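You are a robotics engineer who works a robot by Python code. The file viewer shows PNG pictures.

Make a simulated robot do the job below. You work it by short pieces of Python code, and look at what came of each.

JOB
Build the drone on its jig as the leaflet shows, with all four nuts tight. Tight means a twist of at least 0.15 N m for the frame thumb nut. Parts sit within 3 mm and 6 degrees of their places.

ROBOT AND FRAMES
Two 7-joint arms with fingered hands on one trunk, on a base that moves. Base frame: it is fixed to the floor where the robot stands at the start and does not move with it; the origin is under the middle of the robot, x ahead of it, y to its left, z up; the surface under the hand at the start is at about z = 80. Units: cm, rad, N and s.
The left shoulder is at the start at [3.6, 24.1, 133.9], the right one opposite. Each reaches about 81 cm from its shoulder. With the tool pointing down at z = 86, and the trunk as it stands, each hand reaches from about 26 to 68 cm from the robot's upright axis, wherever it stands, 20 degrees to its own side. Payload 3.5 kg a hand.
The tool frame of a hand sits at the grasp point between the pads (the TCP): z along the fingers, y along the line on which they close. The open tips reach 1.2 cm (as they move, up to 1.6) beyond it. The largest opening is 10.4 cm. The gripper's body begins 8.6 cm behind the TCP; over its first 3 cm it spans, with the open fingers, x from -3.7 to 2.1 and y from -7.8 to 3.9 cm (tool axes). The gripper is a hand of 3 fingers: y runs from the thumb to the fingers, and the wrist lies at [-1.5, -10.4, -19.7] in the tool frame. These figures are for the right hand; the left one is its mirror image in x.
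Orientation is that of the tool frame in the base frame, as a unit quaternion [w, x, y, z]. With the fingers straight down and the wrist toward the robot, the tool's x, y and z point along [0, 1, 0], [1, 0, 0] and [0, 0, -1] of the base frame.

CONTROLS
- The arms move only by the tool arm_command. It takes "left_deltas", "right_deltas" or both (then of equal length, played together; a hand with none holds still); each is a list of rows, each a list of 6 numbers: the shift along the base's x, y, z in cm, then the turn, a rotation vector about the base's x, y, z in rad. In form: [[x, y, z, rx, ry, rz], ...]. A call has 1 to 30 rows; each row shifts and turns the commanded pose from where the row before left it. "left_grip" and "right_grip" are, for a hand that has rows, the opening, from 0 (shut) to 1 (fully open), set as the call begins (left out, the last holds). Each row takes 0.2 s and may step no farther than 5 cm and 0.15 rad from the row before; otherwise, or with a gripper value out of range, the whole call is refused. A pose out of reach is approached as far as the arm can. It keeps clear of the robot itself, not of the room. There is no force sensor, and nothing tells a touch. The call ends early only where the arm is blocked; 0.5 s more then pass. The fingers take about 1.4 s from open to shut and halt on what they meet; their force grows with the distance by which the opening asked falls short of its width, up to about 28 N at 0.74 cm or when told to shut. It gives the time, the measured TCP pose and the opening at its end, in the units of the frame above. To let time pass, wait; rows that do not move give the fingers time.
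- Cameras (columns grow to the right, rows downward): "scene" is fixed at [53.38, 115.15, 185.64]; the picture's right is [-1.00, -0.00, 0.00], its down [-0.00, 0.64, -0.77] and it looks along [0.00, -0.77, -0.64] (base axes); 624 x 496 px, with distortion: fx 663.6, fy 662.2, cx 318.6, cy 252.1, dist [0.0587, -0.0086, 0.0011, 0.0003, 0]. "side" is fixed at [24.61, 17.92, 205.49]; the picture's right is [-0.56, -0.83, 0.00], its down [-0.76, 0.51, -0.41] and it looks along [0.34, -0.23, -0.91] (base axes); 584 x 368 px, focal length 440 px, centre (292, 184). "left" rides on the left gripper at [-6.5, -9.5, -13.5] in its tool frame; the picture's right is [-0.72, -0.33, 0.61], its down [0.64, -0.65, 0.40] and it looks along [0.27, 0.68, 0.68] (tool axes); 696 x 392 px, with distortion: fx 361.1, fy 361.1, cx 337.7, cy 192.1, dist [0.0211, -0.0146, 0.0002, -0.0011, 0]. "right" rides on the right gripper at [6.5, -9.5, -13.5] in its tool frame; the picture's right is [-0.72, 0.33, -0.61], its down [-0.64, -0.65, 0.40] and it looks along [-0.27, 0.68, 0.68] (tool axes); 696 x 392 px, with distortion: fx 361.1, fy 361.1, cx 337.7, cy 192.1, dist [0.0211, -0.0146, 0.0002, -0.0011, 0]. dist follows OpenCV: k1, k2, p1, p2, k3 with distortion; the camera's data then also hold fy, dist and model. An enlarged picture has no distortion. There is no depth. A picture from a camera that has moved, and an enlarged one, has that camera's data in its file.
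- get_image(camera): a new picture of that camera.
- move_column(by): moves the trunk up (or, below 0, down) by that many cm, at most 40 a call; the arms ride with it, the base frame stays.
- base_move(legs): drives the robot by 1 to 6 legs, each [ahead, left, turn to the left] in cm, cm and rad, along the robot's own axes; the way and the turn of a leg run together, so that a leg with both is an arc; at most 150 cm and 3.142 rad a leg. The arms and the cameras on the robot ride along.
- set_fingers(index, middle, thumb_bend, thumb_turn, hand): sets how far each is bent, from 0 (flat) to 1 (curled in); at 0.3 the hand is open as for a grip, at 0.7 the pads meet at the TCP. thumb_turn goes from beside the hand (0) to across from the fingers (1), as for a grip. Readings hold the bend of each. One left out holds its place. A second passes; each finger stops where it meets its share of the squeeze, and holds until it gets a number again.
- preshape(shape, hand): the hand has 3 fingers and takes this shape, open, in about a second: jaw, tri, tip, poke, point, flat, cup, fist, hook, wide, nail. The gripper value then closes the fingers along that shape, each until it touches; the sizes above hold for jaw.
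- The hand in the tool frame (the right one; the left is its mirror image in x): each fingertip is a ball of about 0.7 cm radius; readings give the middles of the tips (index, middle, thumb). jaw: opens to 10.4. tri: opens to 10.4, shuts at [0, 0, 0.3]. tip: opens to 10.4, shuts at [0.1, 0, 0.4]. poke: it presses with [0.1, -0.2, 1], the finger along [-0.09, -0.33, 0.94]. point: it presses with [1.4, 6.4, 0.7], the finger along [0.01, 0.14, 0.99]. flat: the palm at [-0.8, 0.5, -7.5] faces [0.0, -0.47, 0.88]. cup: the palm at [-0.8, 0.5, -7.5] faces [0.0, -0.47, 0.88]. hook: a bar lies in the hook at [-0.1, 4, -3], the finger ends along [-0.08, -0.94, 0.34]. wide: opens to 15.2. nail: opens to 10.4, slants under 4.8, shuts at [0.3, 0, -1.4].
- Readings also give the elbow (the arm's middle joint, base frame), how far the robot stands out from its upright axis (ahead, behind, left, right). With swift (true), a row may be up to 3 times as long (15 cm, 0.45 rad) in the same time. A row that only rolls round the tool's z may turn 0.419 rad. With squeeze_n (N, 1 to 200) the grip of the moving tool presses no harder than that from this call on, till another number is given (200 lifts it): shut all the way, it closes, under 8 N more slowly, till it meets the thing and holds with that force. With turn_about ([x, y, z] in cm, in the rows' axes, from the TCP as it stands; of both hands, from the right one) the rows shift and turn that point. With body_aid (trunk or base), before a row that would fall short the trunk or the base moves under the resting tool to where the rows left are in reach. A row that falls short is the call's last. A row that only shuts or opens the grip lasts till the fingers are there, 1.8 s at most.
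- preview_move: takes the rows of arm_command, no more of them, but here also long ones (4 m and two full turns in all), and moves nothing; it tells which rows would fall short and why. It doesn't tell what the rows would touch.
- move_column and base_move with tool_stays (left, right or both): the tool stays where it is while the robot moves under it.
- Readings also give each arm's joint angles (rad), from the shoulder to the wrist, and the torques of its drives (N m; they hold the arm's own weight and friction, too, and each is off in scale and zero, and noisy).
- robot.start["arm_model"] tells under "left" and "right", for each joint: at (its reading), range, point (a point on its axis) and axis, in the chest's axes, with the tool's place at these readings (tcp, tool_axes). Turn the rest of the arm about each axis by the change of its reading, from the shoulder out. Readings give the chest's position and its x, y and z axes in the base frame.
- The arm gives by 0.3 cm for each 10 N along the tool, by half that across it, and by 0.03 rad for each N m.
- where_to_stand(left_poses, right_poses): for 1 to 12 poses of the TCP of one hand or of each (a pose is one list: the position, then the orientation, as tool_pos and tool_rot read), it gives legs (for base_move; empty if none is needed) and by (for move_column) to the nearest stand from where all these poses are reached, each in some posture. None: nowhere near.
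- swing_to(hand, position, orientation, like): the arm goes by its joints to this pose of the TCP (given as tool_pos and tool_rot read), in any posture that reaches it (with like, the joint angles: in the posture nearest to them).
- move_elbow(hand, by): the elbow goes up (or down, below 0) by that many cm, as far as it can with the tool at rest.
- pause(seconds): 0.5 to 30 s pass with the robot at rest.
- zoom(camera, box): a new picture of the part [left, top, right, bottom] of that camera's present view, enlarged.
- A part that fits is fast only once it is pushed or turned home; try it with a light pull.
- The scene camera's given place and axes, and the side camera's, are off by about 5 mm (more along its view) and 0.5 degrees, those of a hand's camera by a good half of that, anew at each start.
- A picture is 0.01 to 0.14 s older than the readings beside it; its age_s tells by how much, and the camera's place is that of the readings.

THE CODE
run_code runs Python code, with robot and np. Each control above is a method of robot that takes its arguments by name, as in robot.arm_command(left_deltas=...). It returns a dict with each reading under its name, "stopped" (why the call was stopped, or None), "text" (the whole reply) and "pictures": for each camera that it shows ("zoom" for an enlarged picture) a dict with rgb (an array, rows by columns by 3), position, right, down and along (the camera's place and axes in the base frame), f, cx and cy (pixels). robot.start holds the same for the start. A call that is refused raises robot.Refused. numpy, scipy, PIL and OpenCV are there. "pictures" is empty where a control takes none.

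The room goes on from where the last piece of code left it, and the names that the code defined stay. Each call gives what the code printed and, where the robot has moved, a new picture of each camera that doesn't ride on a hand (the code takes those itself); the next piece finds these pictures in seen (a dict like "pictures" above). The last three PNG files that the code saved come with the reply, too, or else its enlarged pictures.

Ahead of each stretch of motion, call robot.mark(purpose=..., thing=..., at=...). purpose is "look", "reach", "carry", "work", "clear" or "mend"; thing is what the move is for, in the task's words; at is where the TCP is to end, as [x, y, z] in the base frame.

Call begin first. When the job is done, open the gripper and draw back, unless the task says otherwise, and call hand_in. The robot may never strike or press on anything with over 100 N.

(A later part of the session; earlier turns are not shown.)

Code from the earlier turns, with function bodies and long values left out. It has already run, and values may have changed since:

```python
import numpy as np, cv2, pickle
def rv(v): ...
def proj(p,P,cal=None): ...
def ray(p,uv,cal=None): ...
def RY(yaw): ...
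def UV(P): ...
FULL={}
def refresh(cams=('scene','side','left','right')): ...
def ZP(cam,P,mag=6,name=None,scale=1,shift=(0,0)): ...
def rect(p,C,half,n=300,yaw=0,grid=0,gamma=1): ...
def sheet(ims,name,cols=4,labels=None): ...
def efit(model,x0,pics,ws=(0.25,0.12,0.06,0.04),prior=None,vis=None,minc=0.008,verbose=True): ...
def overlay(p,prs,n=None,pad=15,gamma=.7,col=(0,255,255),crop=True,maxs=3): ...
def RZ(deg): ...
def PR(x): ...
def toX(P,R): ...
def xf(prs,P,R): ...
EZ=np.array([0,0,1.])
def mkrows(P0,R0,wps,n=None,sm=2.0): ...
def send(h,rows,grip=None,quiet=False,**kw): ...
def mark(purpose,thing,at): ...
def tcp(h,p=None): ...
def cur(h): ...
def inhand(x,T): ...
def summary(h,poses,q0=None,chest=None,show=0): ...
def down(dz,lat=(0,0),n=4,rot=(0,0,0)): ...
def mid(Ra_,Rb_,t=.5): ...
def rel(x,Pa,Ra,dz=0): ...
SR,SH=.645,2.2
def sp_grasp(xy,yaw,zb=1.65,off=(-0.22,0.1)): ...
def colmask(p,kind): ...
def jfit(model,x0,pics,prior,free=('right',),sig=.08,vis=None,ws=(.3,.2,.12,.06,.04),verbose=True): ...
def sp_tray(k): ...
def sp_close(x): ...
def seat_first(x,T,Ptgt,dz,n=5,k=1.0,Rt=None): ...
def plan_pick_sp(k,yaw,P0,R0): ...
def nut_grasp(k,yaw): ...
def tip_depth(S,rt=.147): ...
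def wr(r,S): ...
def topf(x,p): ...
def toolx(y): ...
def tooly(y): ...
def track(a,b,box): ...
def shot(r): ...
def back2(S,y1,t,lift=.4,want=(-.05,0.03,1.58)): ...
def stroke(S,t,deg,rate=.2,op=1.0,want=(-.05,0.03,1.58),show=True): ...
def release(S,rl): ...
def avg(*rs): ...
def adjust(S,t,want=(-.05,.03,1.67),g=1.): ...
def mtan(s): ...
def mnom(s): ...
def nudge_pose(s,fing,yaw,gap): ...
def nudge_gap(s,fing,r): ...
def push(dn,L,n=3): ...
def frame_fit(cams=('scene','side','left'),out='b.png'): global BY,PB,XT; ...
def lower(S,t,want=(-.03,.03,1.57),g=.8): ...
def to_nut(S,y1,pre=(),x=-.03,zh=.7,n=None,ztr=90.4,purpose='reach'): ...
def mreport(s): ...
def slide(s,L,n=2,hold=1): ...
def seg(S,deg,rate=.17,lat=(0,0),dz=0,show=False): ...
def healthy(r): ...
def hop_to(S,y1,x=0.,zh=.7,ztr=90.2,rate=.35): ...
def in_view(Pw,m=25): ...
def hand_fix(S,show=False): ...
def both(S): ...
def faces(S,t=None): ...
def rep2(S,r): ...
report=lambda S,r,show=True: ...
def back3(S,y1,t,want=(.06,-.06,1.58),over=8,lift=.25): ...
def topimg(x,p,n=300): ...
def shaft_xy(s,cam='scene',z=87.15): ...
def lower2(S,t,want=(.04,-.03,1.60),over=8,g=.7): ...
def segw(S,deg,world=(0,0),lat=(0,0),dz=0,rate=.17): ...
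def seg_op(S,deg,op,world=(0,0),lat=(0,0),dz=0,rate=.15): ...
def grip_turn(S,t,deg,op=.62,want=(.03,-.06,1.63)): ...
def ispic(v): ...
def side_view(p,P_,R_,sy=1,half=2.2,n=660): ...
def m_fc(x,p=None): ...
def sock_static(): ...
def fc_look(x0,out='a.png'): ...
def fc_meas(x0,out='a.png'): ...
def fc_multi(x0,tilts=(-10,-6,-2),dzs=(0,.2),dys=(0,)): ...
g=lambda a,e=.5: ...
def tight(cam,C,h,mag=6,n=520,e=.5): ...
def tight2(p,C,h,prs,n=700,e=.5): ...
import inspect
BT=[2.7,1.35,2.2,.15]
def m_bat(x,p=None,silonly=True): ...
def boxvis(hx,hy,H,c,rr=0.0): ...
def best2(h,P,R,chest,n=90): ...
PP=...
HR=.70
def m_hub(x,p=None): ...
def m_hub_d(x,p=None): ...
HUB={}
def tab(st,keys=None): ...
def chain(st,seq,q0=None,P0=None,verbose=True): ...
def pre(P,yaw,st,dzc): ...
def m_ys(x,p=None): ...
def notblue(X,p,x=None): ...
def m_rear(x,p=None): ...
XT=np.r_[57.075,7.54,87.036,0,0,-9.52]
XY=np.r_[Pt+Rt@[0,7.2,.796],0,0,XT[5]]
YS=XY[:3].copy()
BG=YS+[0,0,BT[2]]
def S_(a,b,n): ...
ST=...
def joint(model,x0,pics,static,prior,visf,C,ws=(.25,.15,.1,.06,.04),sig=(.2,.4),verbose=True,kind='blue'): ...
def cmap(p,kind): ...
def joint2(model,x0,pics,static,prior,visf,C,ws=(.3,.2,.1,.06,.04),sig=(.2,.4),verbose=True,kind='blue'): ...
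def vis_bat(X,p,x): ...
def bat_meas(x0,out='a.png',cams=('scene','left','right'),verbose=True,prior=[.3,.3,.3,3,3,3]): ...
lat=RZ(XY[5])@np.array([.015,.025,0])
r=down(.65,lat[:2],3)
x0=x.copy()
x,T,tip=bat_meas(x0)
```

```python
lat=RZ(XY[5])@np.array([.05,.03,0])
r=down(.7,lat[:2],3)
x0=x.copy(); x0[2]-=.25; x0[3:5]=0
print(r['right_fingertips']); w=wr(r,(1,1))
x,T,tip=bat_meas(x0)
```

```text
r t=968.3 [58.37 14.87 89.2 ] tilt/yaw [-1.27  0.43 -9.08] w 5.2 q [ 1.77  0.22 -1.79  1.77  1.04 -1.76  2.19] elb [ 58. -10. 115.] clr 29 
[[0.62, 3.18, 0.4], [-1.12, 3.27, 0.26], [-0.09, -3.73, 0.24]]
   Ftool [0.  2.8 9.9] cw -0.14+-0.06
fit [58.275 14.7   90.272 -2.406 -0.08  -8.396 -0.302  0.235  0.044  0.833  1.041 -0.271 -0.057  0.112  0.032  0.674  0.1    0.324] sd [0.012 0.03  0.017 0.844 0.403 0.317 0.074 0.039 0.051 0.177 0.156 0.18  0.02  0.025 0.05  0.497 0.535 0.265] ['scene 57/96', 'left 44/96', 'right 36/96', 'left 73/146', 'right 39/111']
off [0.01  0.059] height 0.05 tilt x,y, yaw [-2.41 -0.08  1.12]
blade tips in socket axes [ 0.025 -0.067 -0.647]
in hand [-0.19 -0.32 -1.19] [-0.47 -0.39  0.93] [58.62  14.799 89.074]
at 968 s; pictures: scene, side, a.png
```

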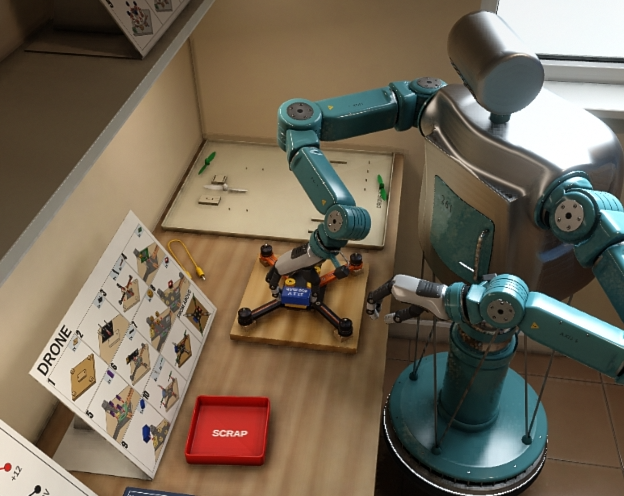

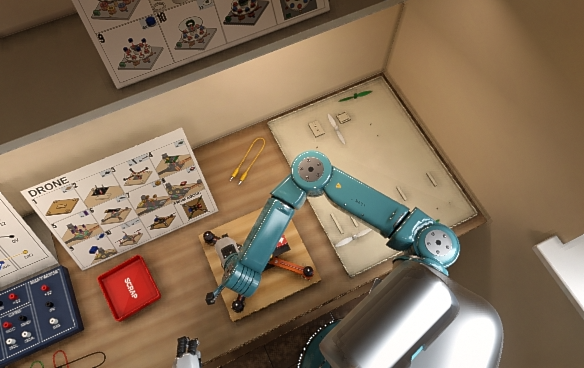

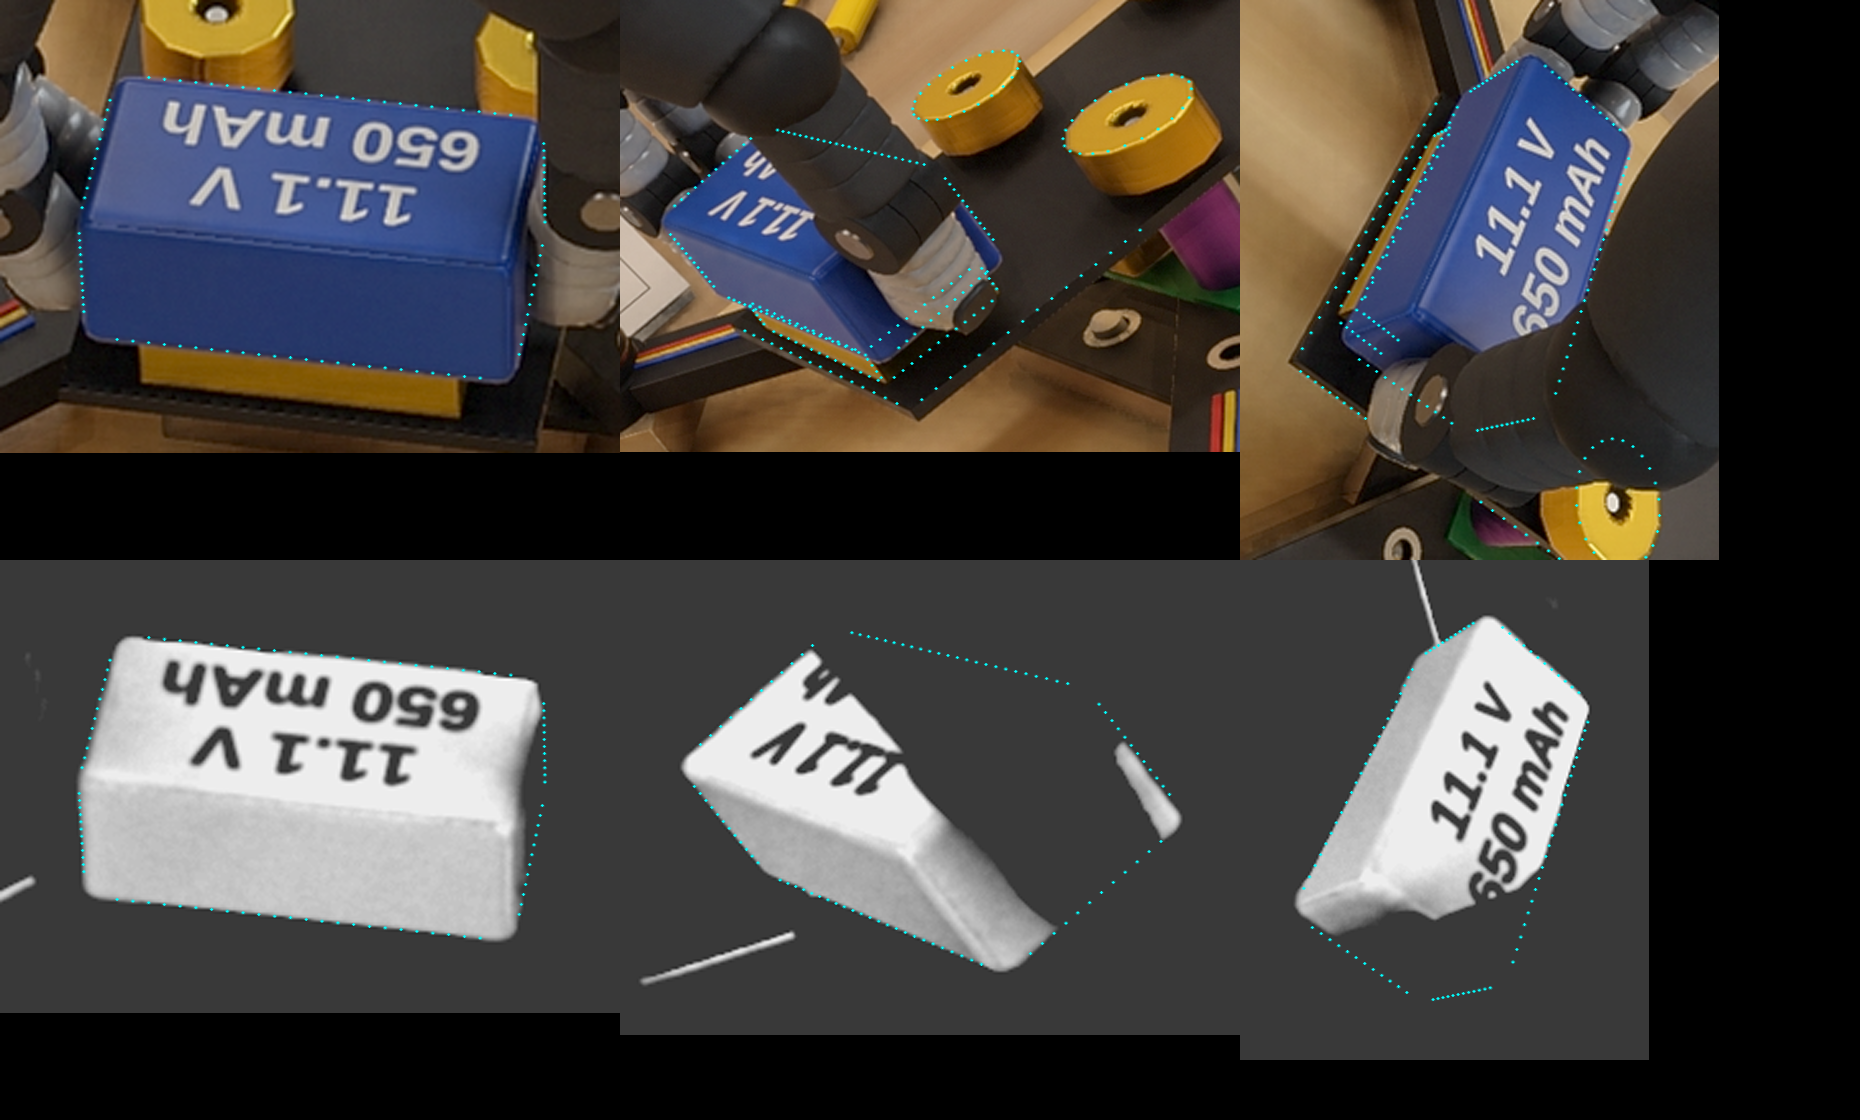

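```python
lat=RZ(XY[5])@np.array([-.1,0,0])
r=down(.7,lat[:2],3)
x0=np.r_[BG,0,0,XY[5]]
print(r['right_fingertips']); w=wr(r,(1,1))
x,T,tip=bat_meas(x0)
```

```text
r t=969.3 [58.45 15.01 89.13] tilt/yaw [-1.04  0.17 -9.24] w 5.19 q [ 1.76  0.22 -1.79  1.77  1.04 -1.76  2.2 ] elb [ 58. -10. 115.] clr 29 
[[0.56, 3.23, 0.41], [-1.17, 3.36, 0.45], [-0.18, -3.65, 0.31]]
   Ftool [-0.9  1.7 19.3] cw -0.49+-0.06
fit [58.271 14.634 90.227 -0.525  0.024 -8.406 -0.33   0.26   0.068  0.928  0.993 -0.141 -0.033  0.027 -0.135  0.515  0.034  0.415] sd [0.012 0.026 0.017 0.719 0.419 0.327 0.085 0.044 0.059 0.205 0.169 0.195 0.019 0.024 0.042 0.611 0.467 0.311] ['scene 59/96', 'left 41/96', 'right 57/96', 'left 74/146', 'right 34/111']
off [ 0.006 -0.007] height 0.01 tilt x,y, yaw [-0.52  0.02  1.11]
blade tips in socket axes [ 0.01  -0.034 -0.694]
in hand [-0.31 -0.11 -1.13] [ 0.91 -0.02  1.13] [58.426 14.896 89.092]
at 969 s; pictures: scene, side, a.png
```

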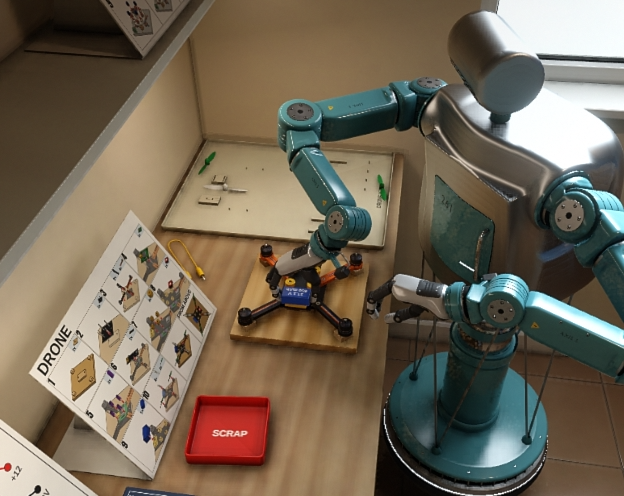

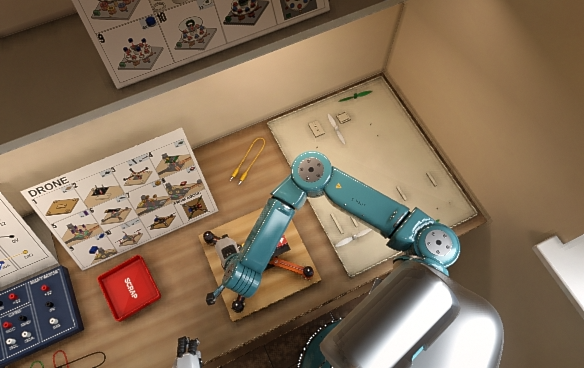

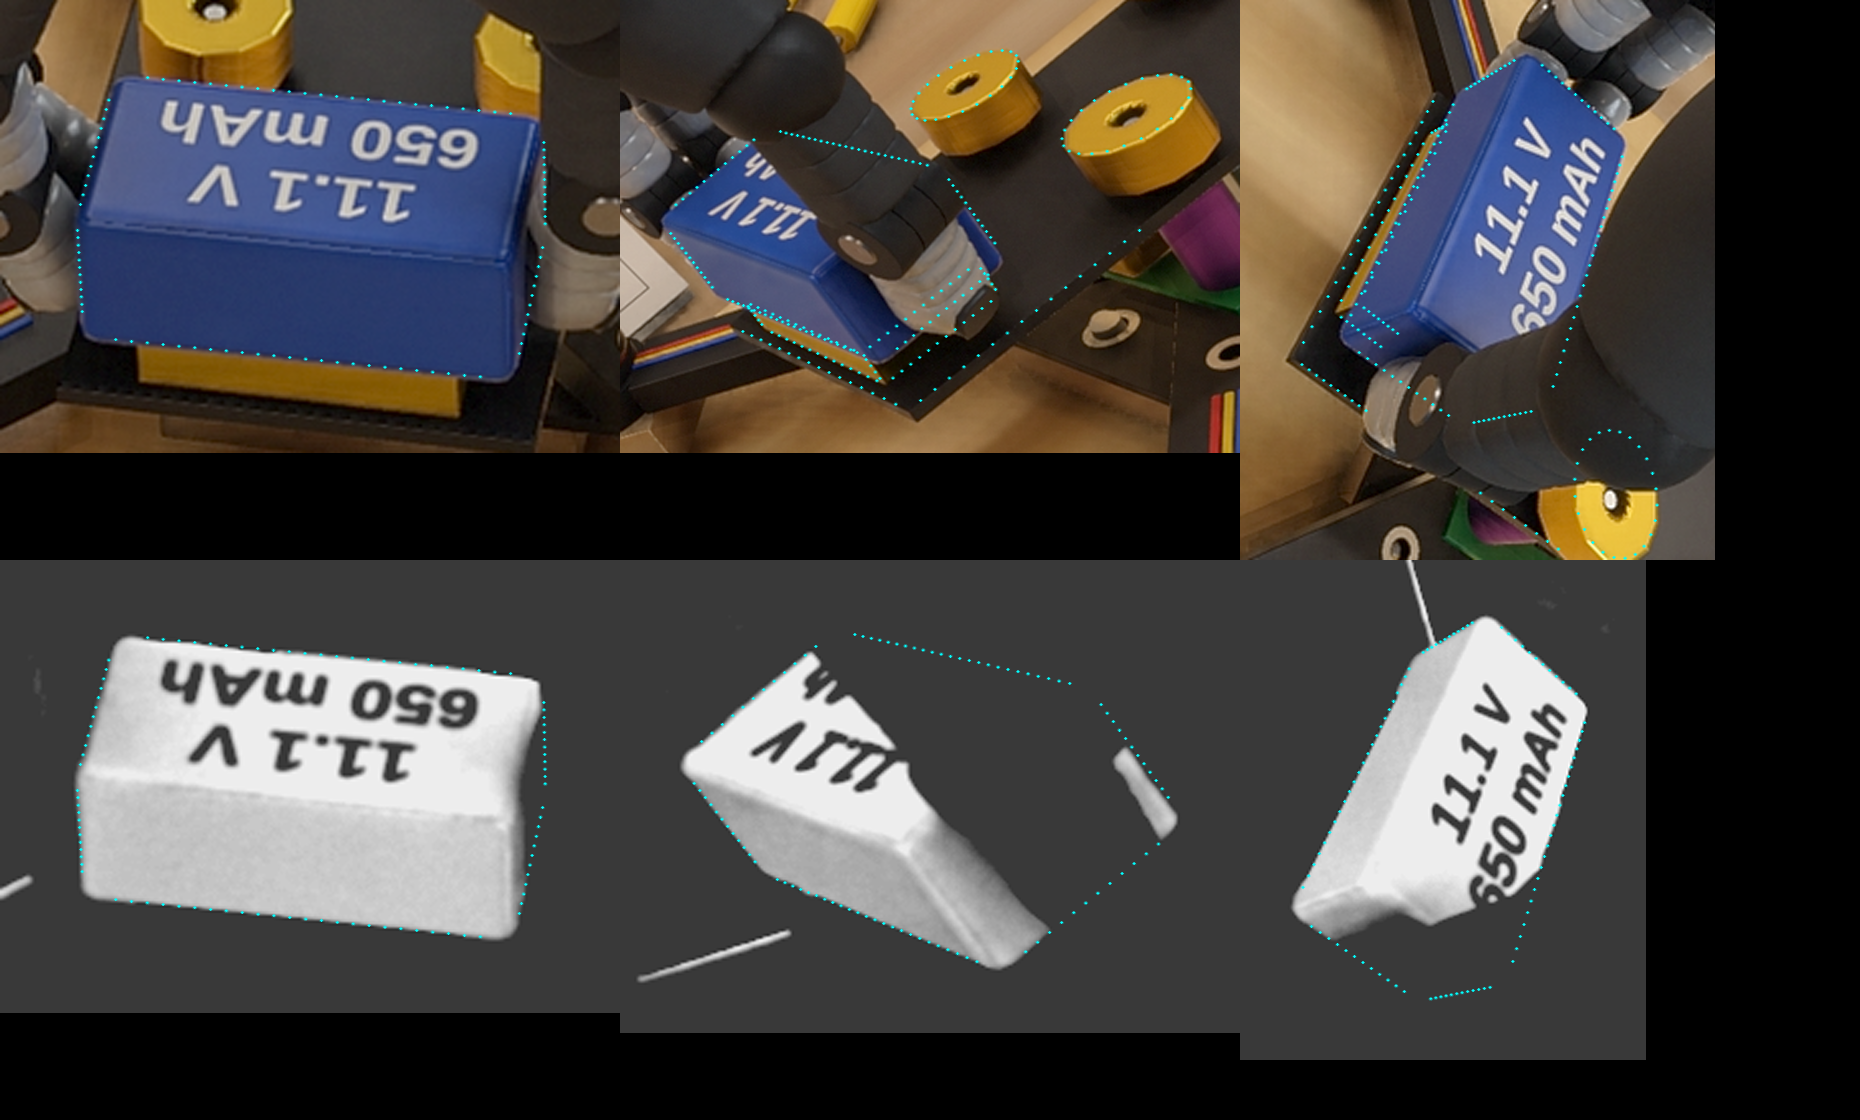

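```python
a=robot.zoom(camera='right',box=[250,5,420,150])['pictures']['zoom']['rgb']
b=robot.zoom(camera='right',box=[190,0,330,70])['pictures']['zoom']['rgb']
sheet([cv2.resize(g(a,.8),None,fx=2,fy=2,interpolation=cv2.INTER_CUBIC)],'a.png',1)
pics=[ZP(c,PP['g1'],6) for c in('scene','side')]
print(HUB['g1'])
```

```text
[ 86.029 -50.021  80.247   0.657   0.926   1.938]
at 969 s; pictures: a.png
```

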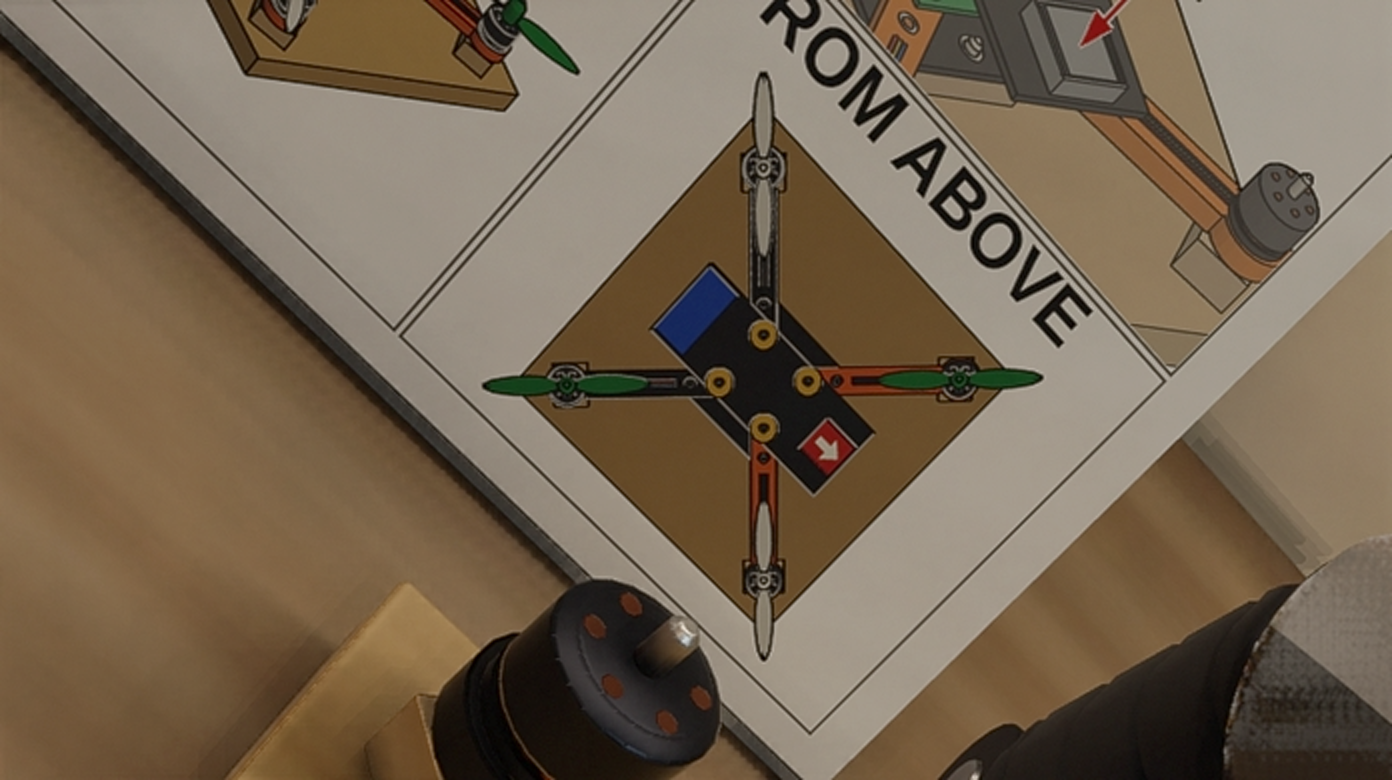

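```python
mark('clear','blue battery',[58.4,14.8,94.5])
r=send('right',[[0,-.08,.65,0,0,0],[0,-.05,.4,0,0,0],[0]*6,[0,0,.4,0,0,0],[0,0,1.5,0,0,0],[0,0,2.2,0,0,0],[0,0,1.3,0,0,0]],0.74)
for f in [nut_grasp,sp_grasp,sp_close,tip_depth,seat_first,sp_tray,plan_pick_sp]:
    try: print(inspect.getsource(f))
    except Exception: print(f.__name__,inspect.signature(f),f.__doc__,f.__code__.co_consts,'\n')
print(SH,SR)
x,T,tip=bat_meas(np.r_[BG,0,0,XY[5]],cams=('scene','left','right'))
```

```text
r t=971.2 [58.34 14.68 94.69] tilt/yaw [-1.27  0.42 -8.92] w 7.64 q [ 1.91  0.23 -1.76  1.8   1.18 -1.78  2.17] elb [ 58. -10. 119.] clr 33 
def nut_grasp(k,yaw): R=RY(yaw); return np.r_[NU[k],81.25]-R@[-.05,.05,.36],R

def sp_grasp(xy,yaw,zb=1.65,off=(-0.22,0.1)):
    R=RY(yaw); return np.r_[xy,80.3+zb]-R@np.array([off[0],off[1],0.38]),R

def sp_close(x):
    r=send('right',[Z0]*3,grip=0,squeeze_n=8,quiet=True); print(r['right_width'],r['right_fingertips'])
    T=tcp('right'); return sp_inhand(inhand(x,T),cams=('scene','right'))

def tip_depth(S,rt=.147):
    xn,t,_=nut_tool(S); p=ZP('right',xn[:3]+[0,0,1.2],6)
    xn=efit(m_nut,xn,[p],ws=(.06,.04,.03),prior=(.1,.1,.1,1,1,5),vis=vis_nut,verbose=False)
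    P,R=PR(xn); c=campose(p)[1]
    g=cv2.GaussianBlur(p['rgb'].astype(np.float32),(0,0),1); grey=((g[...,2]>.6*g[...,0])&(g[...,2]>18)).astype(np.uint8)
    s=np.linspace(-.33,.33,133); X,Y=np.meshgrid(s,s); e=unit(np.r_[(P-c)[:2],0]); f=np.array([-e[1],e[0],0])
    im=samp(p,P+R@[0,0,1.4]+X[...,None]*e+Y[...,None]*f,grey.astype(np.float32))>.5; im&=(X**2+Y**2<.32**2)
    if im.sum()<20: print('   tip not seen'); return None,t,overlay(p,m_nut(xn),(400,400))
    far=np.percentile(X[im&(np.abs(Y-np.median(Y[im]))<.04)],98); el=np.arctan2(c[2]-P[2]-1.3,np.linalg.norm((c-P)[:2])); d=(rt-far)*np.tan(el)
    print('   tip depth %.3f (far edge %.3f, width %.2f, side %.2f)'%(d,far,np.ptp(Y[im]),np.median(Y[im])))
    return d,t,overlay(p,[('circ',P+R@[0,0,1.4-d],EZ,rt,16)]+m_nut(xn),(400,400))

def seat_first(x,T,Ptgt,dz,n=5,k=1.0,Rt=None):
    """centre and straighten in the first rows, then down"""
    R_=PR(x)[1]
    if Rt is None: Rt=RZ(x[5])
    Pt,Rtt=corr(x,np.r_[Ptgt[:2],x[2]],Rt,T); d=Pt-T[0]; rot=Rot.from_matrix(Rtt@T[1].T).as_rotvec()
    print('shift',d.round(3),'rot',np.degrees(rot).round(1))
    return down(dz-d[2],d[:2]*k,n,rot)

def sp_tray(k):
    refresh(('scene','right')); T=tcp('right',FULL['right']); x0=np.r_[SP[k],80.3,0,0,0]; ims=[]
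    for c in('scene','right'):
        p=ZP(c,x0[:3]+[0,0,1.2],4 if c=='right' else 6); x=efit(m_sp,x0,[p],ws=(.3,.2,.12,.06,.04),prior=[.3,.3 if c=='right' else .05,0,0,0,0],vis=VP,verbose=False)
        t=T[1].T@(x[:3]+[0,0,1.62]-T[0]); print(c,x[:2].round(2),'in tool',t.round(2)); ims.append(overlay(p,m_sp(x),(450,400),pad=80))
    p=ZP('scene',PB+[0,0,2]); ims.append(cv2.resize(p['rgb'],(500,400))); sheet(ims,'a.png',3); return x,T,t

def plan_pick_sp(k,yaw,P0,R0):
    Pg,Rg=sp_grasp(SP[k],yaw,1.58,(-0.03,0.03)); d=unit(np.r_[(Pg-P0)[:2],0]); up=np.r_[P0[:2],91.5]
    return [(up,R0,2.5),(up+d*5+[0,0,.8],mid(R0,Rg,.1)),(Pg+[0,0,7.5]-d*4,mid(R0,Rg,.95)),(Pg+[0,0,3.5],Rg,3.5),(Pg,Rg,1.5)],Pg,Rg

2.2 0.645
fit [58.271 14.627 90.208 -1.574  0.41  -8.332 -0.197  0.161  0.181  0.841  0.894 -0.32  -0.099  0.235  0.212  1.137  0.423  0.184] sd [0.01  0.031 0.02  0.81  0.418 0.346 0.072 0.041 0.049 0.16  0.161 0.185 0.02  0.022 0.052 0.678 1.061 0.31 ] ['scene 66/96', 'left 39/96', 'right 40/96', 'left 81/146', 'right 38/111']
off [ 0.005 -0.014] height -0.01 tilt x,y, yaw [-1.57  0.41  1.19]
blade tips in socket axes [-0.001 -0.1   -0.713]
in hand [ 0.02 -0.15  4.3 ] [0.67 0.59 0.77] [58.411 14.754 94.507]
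at 971 s; pictures: scene, side, a.png
```

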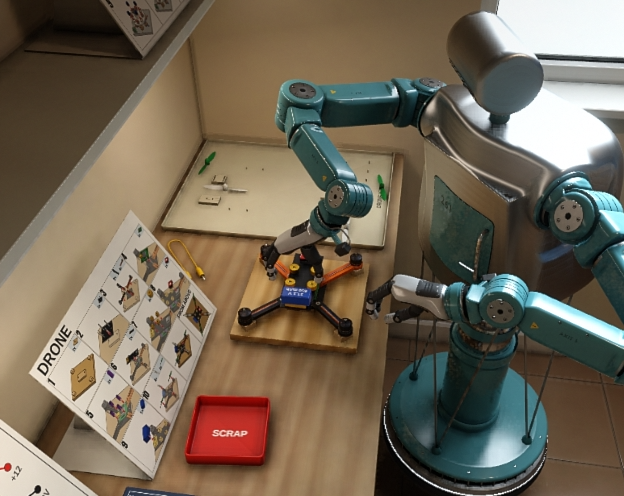

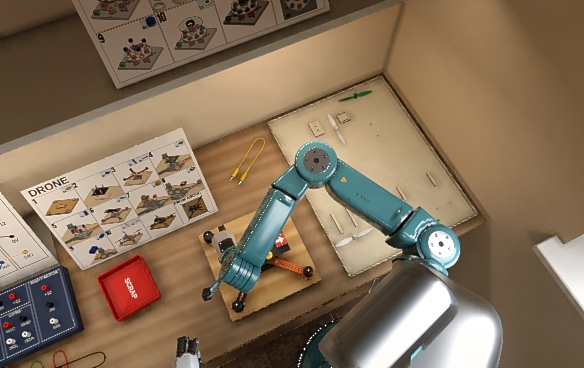

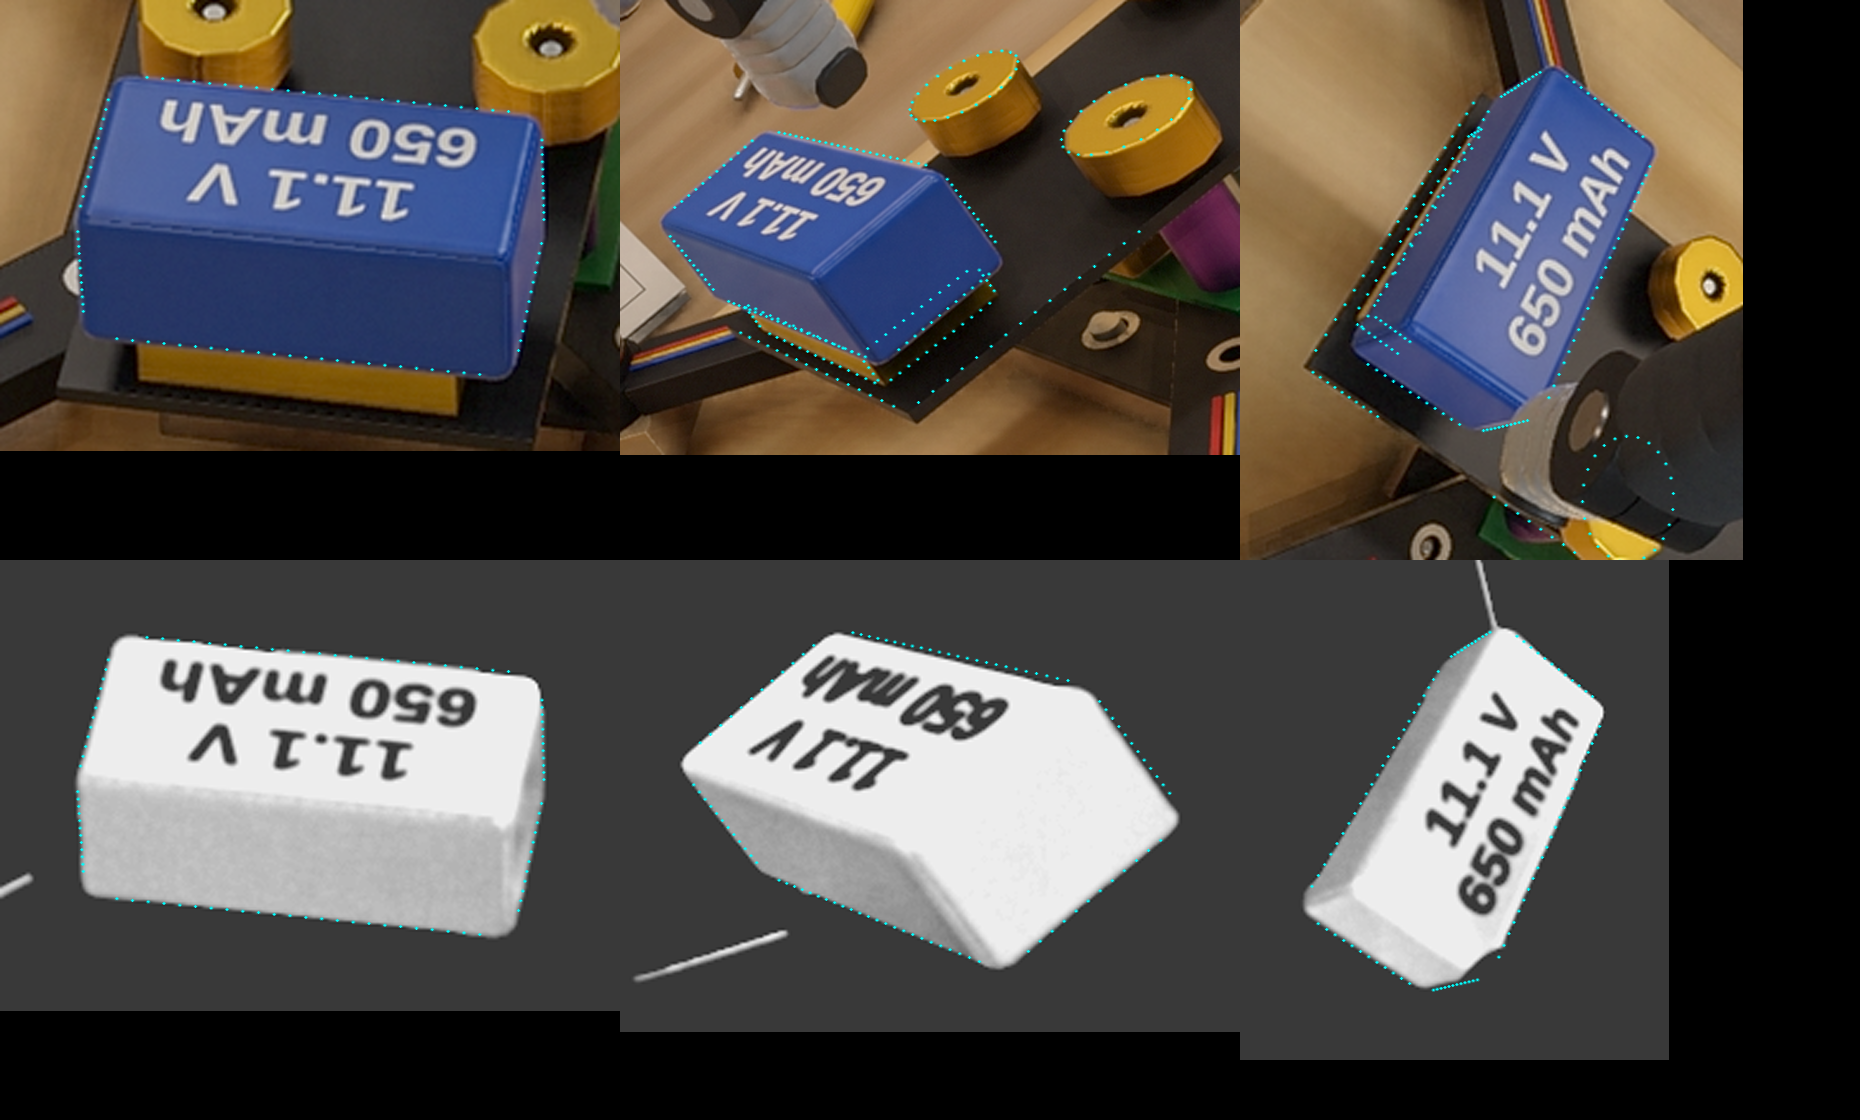

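```python
refresh(('scene','side'))
H1=np.r_[HUB['g1'][:2],80.3]; print(UV(H1[None]))
ps=[ZP(c,H1+[2,0,1],6) for c in('scene','side')]
ims=[rect(p,np.r_[H1[:2]+RZ(-8.1)[:2,0]*2.5,z],4,450,-8.1,1,.6) for z in(81.6,80.0) for p in ps]
sheet(ims,'a.png',4)
```

```text
[[ 92.154 -37.561]]
at 971 s; pictures: a.png
```

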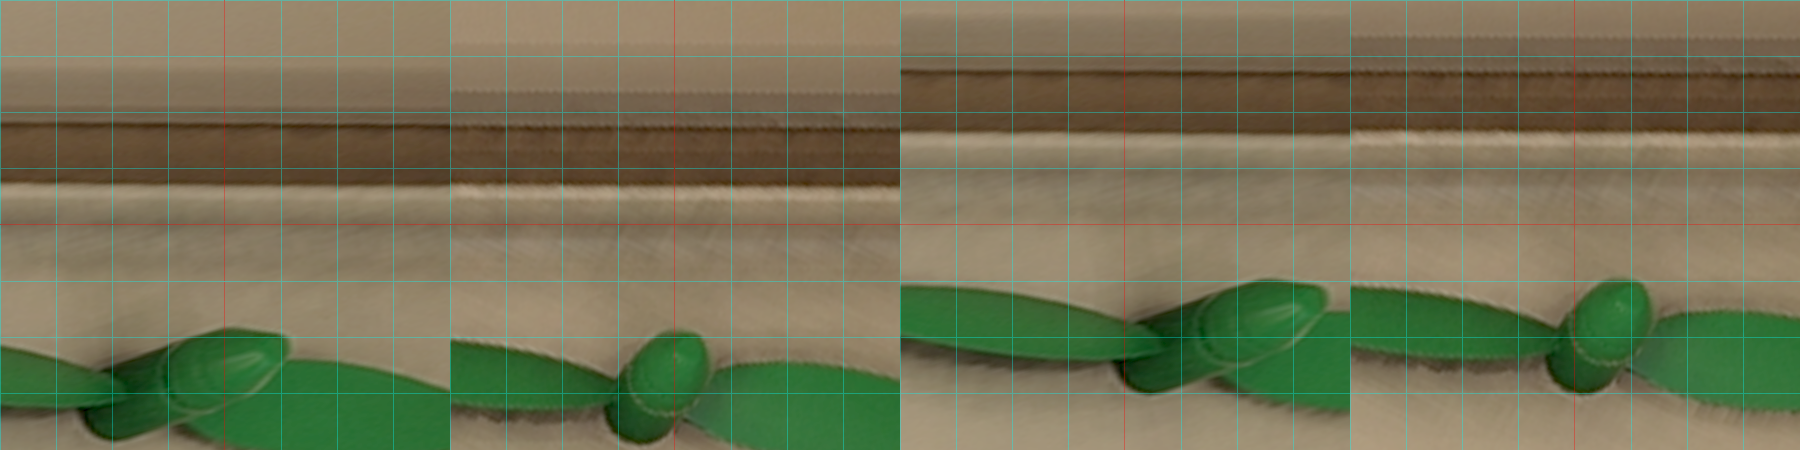

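```python
def RL(yaw,lean=0.):
    """fingers down; the wrist leans toward the thumb side by lean degrees"""
    return rv(-np.radians(lean)*toolx(yaw))@RY(yaw)
R=RL(-14,6); print((R@[0,0,-1]).round(3))
def prop_grasp(H,yaw,lean=5,off=(-.08,.02),zb=1.2):
    R=RL(yaw,lean); return np.r_[H[:2],H[2]+zb]-R@np.array([off[0],off[1],.35]),R
Pg,Rg=prop_grasp(np.r_[HUB['g1'][:2],80.28],-14,6); print(Pg)
T=cur('right'); Ph=Pg+[0,0,3.6]-.7*tooly(-14)
rows,poses=mkrows(T[0],T[1],[(T[0]+[5,-10,1],mid(T[1],Rg,.2)),(Ph+[-3,3,4],mid(T[1],Rg,.95)),(Ph,Rg)],None,2.0); s=summary('right',poses); print(len(rows))
print(robot.preview_move(right_deltas=rows+[[0,0,-3.6,0,0,0]])['text'][:300])
print(np.array([p for p,_ in poses]).round(1))
```

```text
[-0.101  0.025  0.995]
[ 85.994 -49.93   81.826]
minElbZ 113 roomElb 10.0 roomWr 14.4 chest 18.9 jm [0.9 0.7 0.4 0.3 1.4 0.2 0.8] err 0.000 maxstep 0.19 end [ 1.92  1.53 -2.18  1.09  1.42 -0.48  0.51] [ 47. -45. 114.]
20
every row is in reach
right fingertips at the last pose, as now bent (base frame): [[89.9, -50.4, 81.6], [89.4, -52.0, 81.6], [80.8, -48.8, 80.8]]
[[ 58.8  13.9  94.8]
 [ 60.2  11.3  95.1]
 [ 61.9   7.7  95.4]
 [ 63.6   4.   95.5]
 [ 65.    0.3  95.2]
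 [ 66.4  -3.4  94.7]
 [ 67.8  -7.2  94.3]
 [ 69.2 -10.9  93.8]
 [ 70.5 -14.7  93.3]
 [ 71.9 -18.4  92.9]
 [ 73.3 -22.2  92.4]
 [ 74.7 -25.9  92. ]
 [ 76.  -29.7  91.5]
 [ 77.4 -33.4  91. ]
 [ 78.8 -37.2  90.6]
 [ 80.2 -40.9  90.1]
 [ 81.6 -44.6  89.5]
 [ 83.3 -47.5  88. ]
 [ 84.8 -49.2  86.1]
 [ 85.3 -49.8  85.4]]
at 971 s; pictures: scene, side
```

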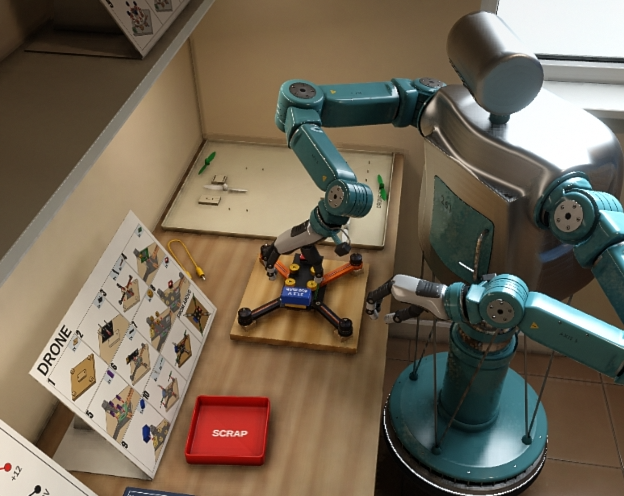

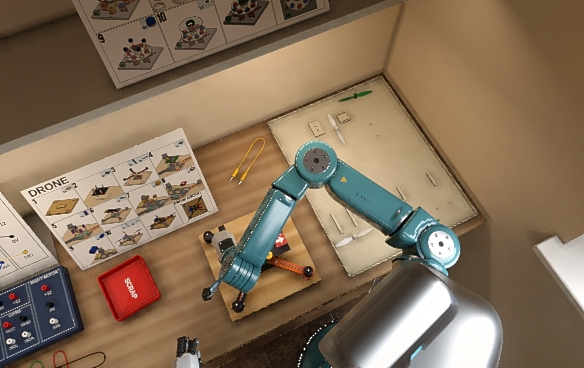

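```python
mark('reach','green propeller',[float(v) for v in Pg])
r=send('right',rows,0.19,squeeze_n=10); print(r['right_fingertips'])
def m_prop(x,p=None,blades=False):
    P,R=PR(x[:6]); o=[('cyl',(0,0,.85),(0,0,1.38),HR,10),('near',(0,0,.02),EZ,HR-.005,14),('far',(0,0,1.98),EZ,.24,8)]
    return xf(o,P,R)
HR=.69
refresh(('scene','side','right'))
sheet([tight('scene',Pg+[0,0,4],8,6,600,.6),tight('side',Pg+[0,0,4],8,6,600,.6),tight('right',Pg+[0,0,0],6,1.5,600,.6)],'a.png',3)
```

```text
r t=975.7 [ 85.31 -49.72  85.21] tilt/yaw [ -1.31  -5.4  -13.83] w 2.01 q [ 1.73  1.52 -1.99  1.08  1.44 -0.48  0.49] elb [ 47. -45. 114.] clr 14 
[[0.59, 1.71, 0.43], [-1.08, 1.78, 0.36], [-0.02, -1.84, 0.33]]
at 976 s; pictures: scene, side, a.png
```

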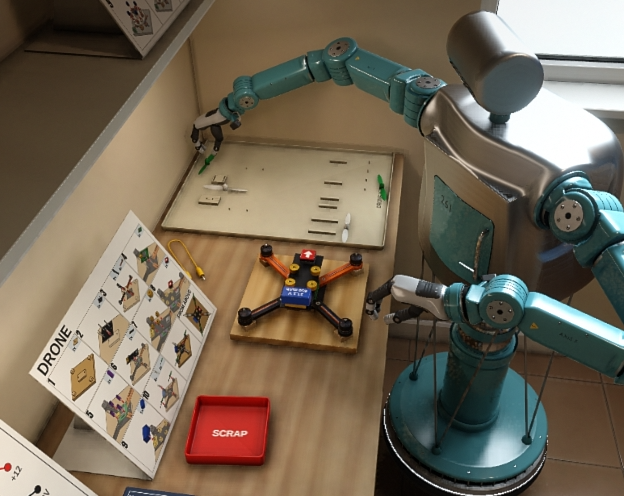

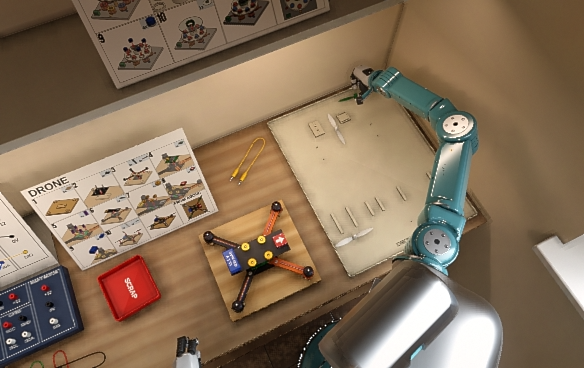

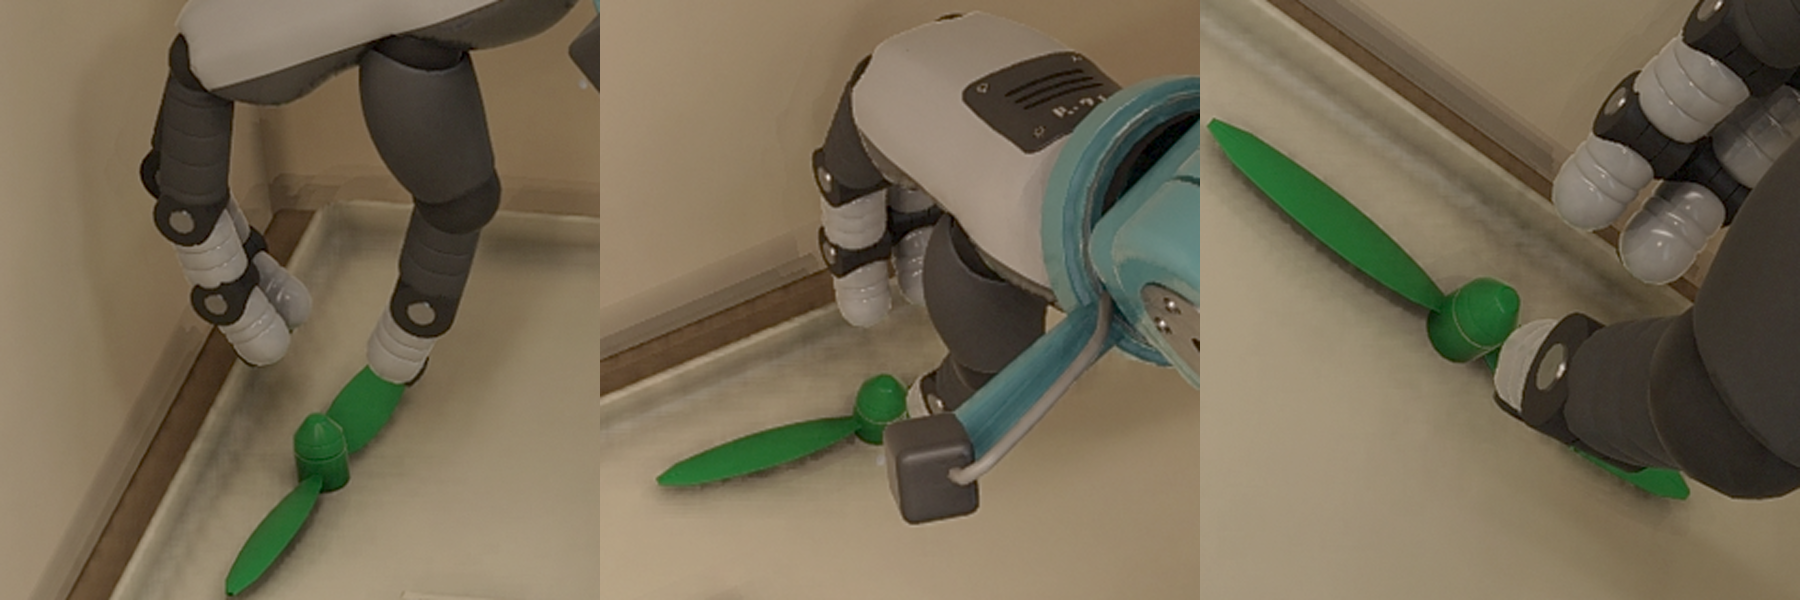

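```python
T=tcp('right',FULL['right'])
p=ZP('scene',Pg+[0,0,4],6); u=proj(p,Pg+[0,0,4]).astype(int); hh=int(8*p['f']/np.linalg.norm(Pg+[0,0,4]-p['position'])); sc=2*hh/600
for px,tx in(((154,215),.6),((170,55),.6),((191,300),.6),((140,170),-1.1),((232,340),.6)):
    o,d=ray(p,np.array(px)*sc+u-hh); n=T[1][:,0]; s_=((T[0]+n*tx-o)@n)/(d@n); X=o+s_*d; Lc=T[1].T@(X-T[0]); Xg=Pg+Rg@Lc
    print(Lc.round(2),'at grasp: u',UV(Xg[None])[0].round(2),'z',Xg[2].round(1))
RS=np.array([.8,1.2,1.7,2.4,3.2,4.0,4.8,5.5,6.0,6.3])
def blade(x,cs,th0,th1,z0,hand=1,n=4,L=6.35):
    o=[]
    for sgn in(1,-1):
        for e in(1,-1):
            th=np.radians(th0+th1*(RS-.8)/5.5)*hand
            pts=np.c_[sgn*RS,sgn*e*cs/2*np.cos(th),z0+e*cs/2*np.sin(th)]
            o+=[('seg',pts[i],pts[i+1],n) for i in range(len(RS)-1)]
        o.append(('seg',(sgn*L,-.08,z0),(sgn*L,.08,z0),3))
    return o
def m_pd(x,p=None):
    P,R=PR(x[:6]); return xf([('cyl',(0,0,.85),(0,0,1.38),x[20],10),('near',(0,0,.02),EZ,x[20]-.005,14),('far',(0,0,x[21]),EZ,.24,8)]+blade(x,x[6:16],x[16],x[17],x[18],1,4,x[19]),P,R)
def vis_g(X,p,x,d=.12):
    """outline points: green on one side only"""
    q=p.get('orig',p); m=colmask(q,'green'); u=proj(p,X); sc=p['f']/np.linalg.norm(x[:3]-p['position']); H,W=m.shape; c=0
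    for a in np.arange(8)*np.pi/4:
        v=(u+d*sc*np.array([np.cos(a),np.sin(a)])).astype(int); c=c+m[np.clip(v[:,1],0,H-1),np.clip(v[:,0],0,W-1)]
    return (c>0)&(c<8)
pics=[ZP(c,np.r_[HUB['g1'][:2],80.8],1.6 if c=='right' else 6) for c in('scene','side','right')]
cs0=np.array([.65,.95,1.25,1.5,1.6,1.5,1.25,.9,.55,.25])
best_=[]
for sg in(1,-1):
    x0=np.r_[HUB['g1'][:2],80.28,0,0,76,cs0,sg*30,-sg*12,.5,6.35,.69,1.98]
    x,xs=jfit(m_pd,x0,[cmap(p,'green') for p in pics],[.2,.2,.05,.3,.3,2]+[.3]*10+[10,10,.1,.1,.05,.05],sig=.15,vis=vis_g,ws=(.4,.3,.2,.12,.06,.04))
    best_.append((x,xs))
sheet([overlay(p,m_pd(xx,p),(620,500),pad=20) for x,xs in best_ for p,xx in zip(pics,xs)],'a.png',3)
```

```text
[ 0.6   4.6  -2.76] at grasp: u [ 96.43 -37.33] z 85.0
[ 0.6   3.98 -7.62] at grasp: u [ 95.32 -37.21] z 89.8
[ 0.6   3.67 -0.41] at grasp: u [ 95.76 -37.26] z 82.6
[-1.1   5.66 -2.87] at grasp: u [ 97.29 -39.13] z 85.3
[0.6  2.58 0.55] at grasp: u [ 94.78 -37.15] z 81.5
fit [ 86.002 -50.013  80.333  -0.254   0.224  75.399   0.719   1.073   1.298   1.476   1.492   1.366   1.151   0.926   0.531   0.222  25.994 -18.694   0.419
   6.298   0.632   1.873  -0.158   0.143   0.017] sd [0.017 0.024 0.034 0.374 0.823 0.215 0.049 0.048 0.045 0.043 0.037 0.033 0.033 0.04  0.05  0.056 1.214 2.496 0.026 0.03  0.011 0.03  0.042 0.039 0.07 ] ['scene 134/192', 'side 93/192', 'right 134/192']
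fit [ 86.006 -50.014  80.326  -0.21    0.189  75.43    0.722   1.065   1.296   1.467   1.492   1.367   1.153   0.931   0.535   0.231  25.585 -17.783   0.422
   6.296   0.632   1.877  -0.156   0.142   0.015] sd [0.017 0.025 0.037 0.405 0.684 0.26  0.049 0.048 0.045 0.04  0.037 0.033 0.034 0.041 0.055 0.061 1.258 2.72  0.027 0.029 0.01  0.031 0.043 0.038 0.07 ] ['scene 132/192', 'side 93/192', 'right 134/192']
at 976 s; pictures: a.png
```

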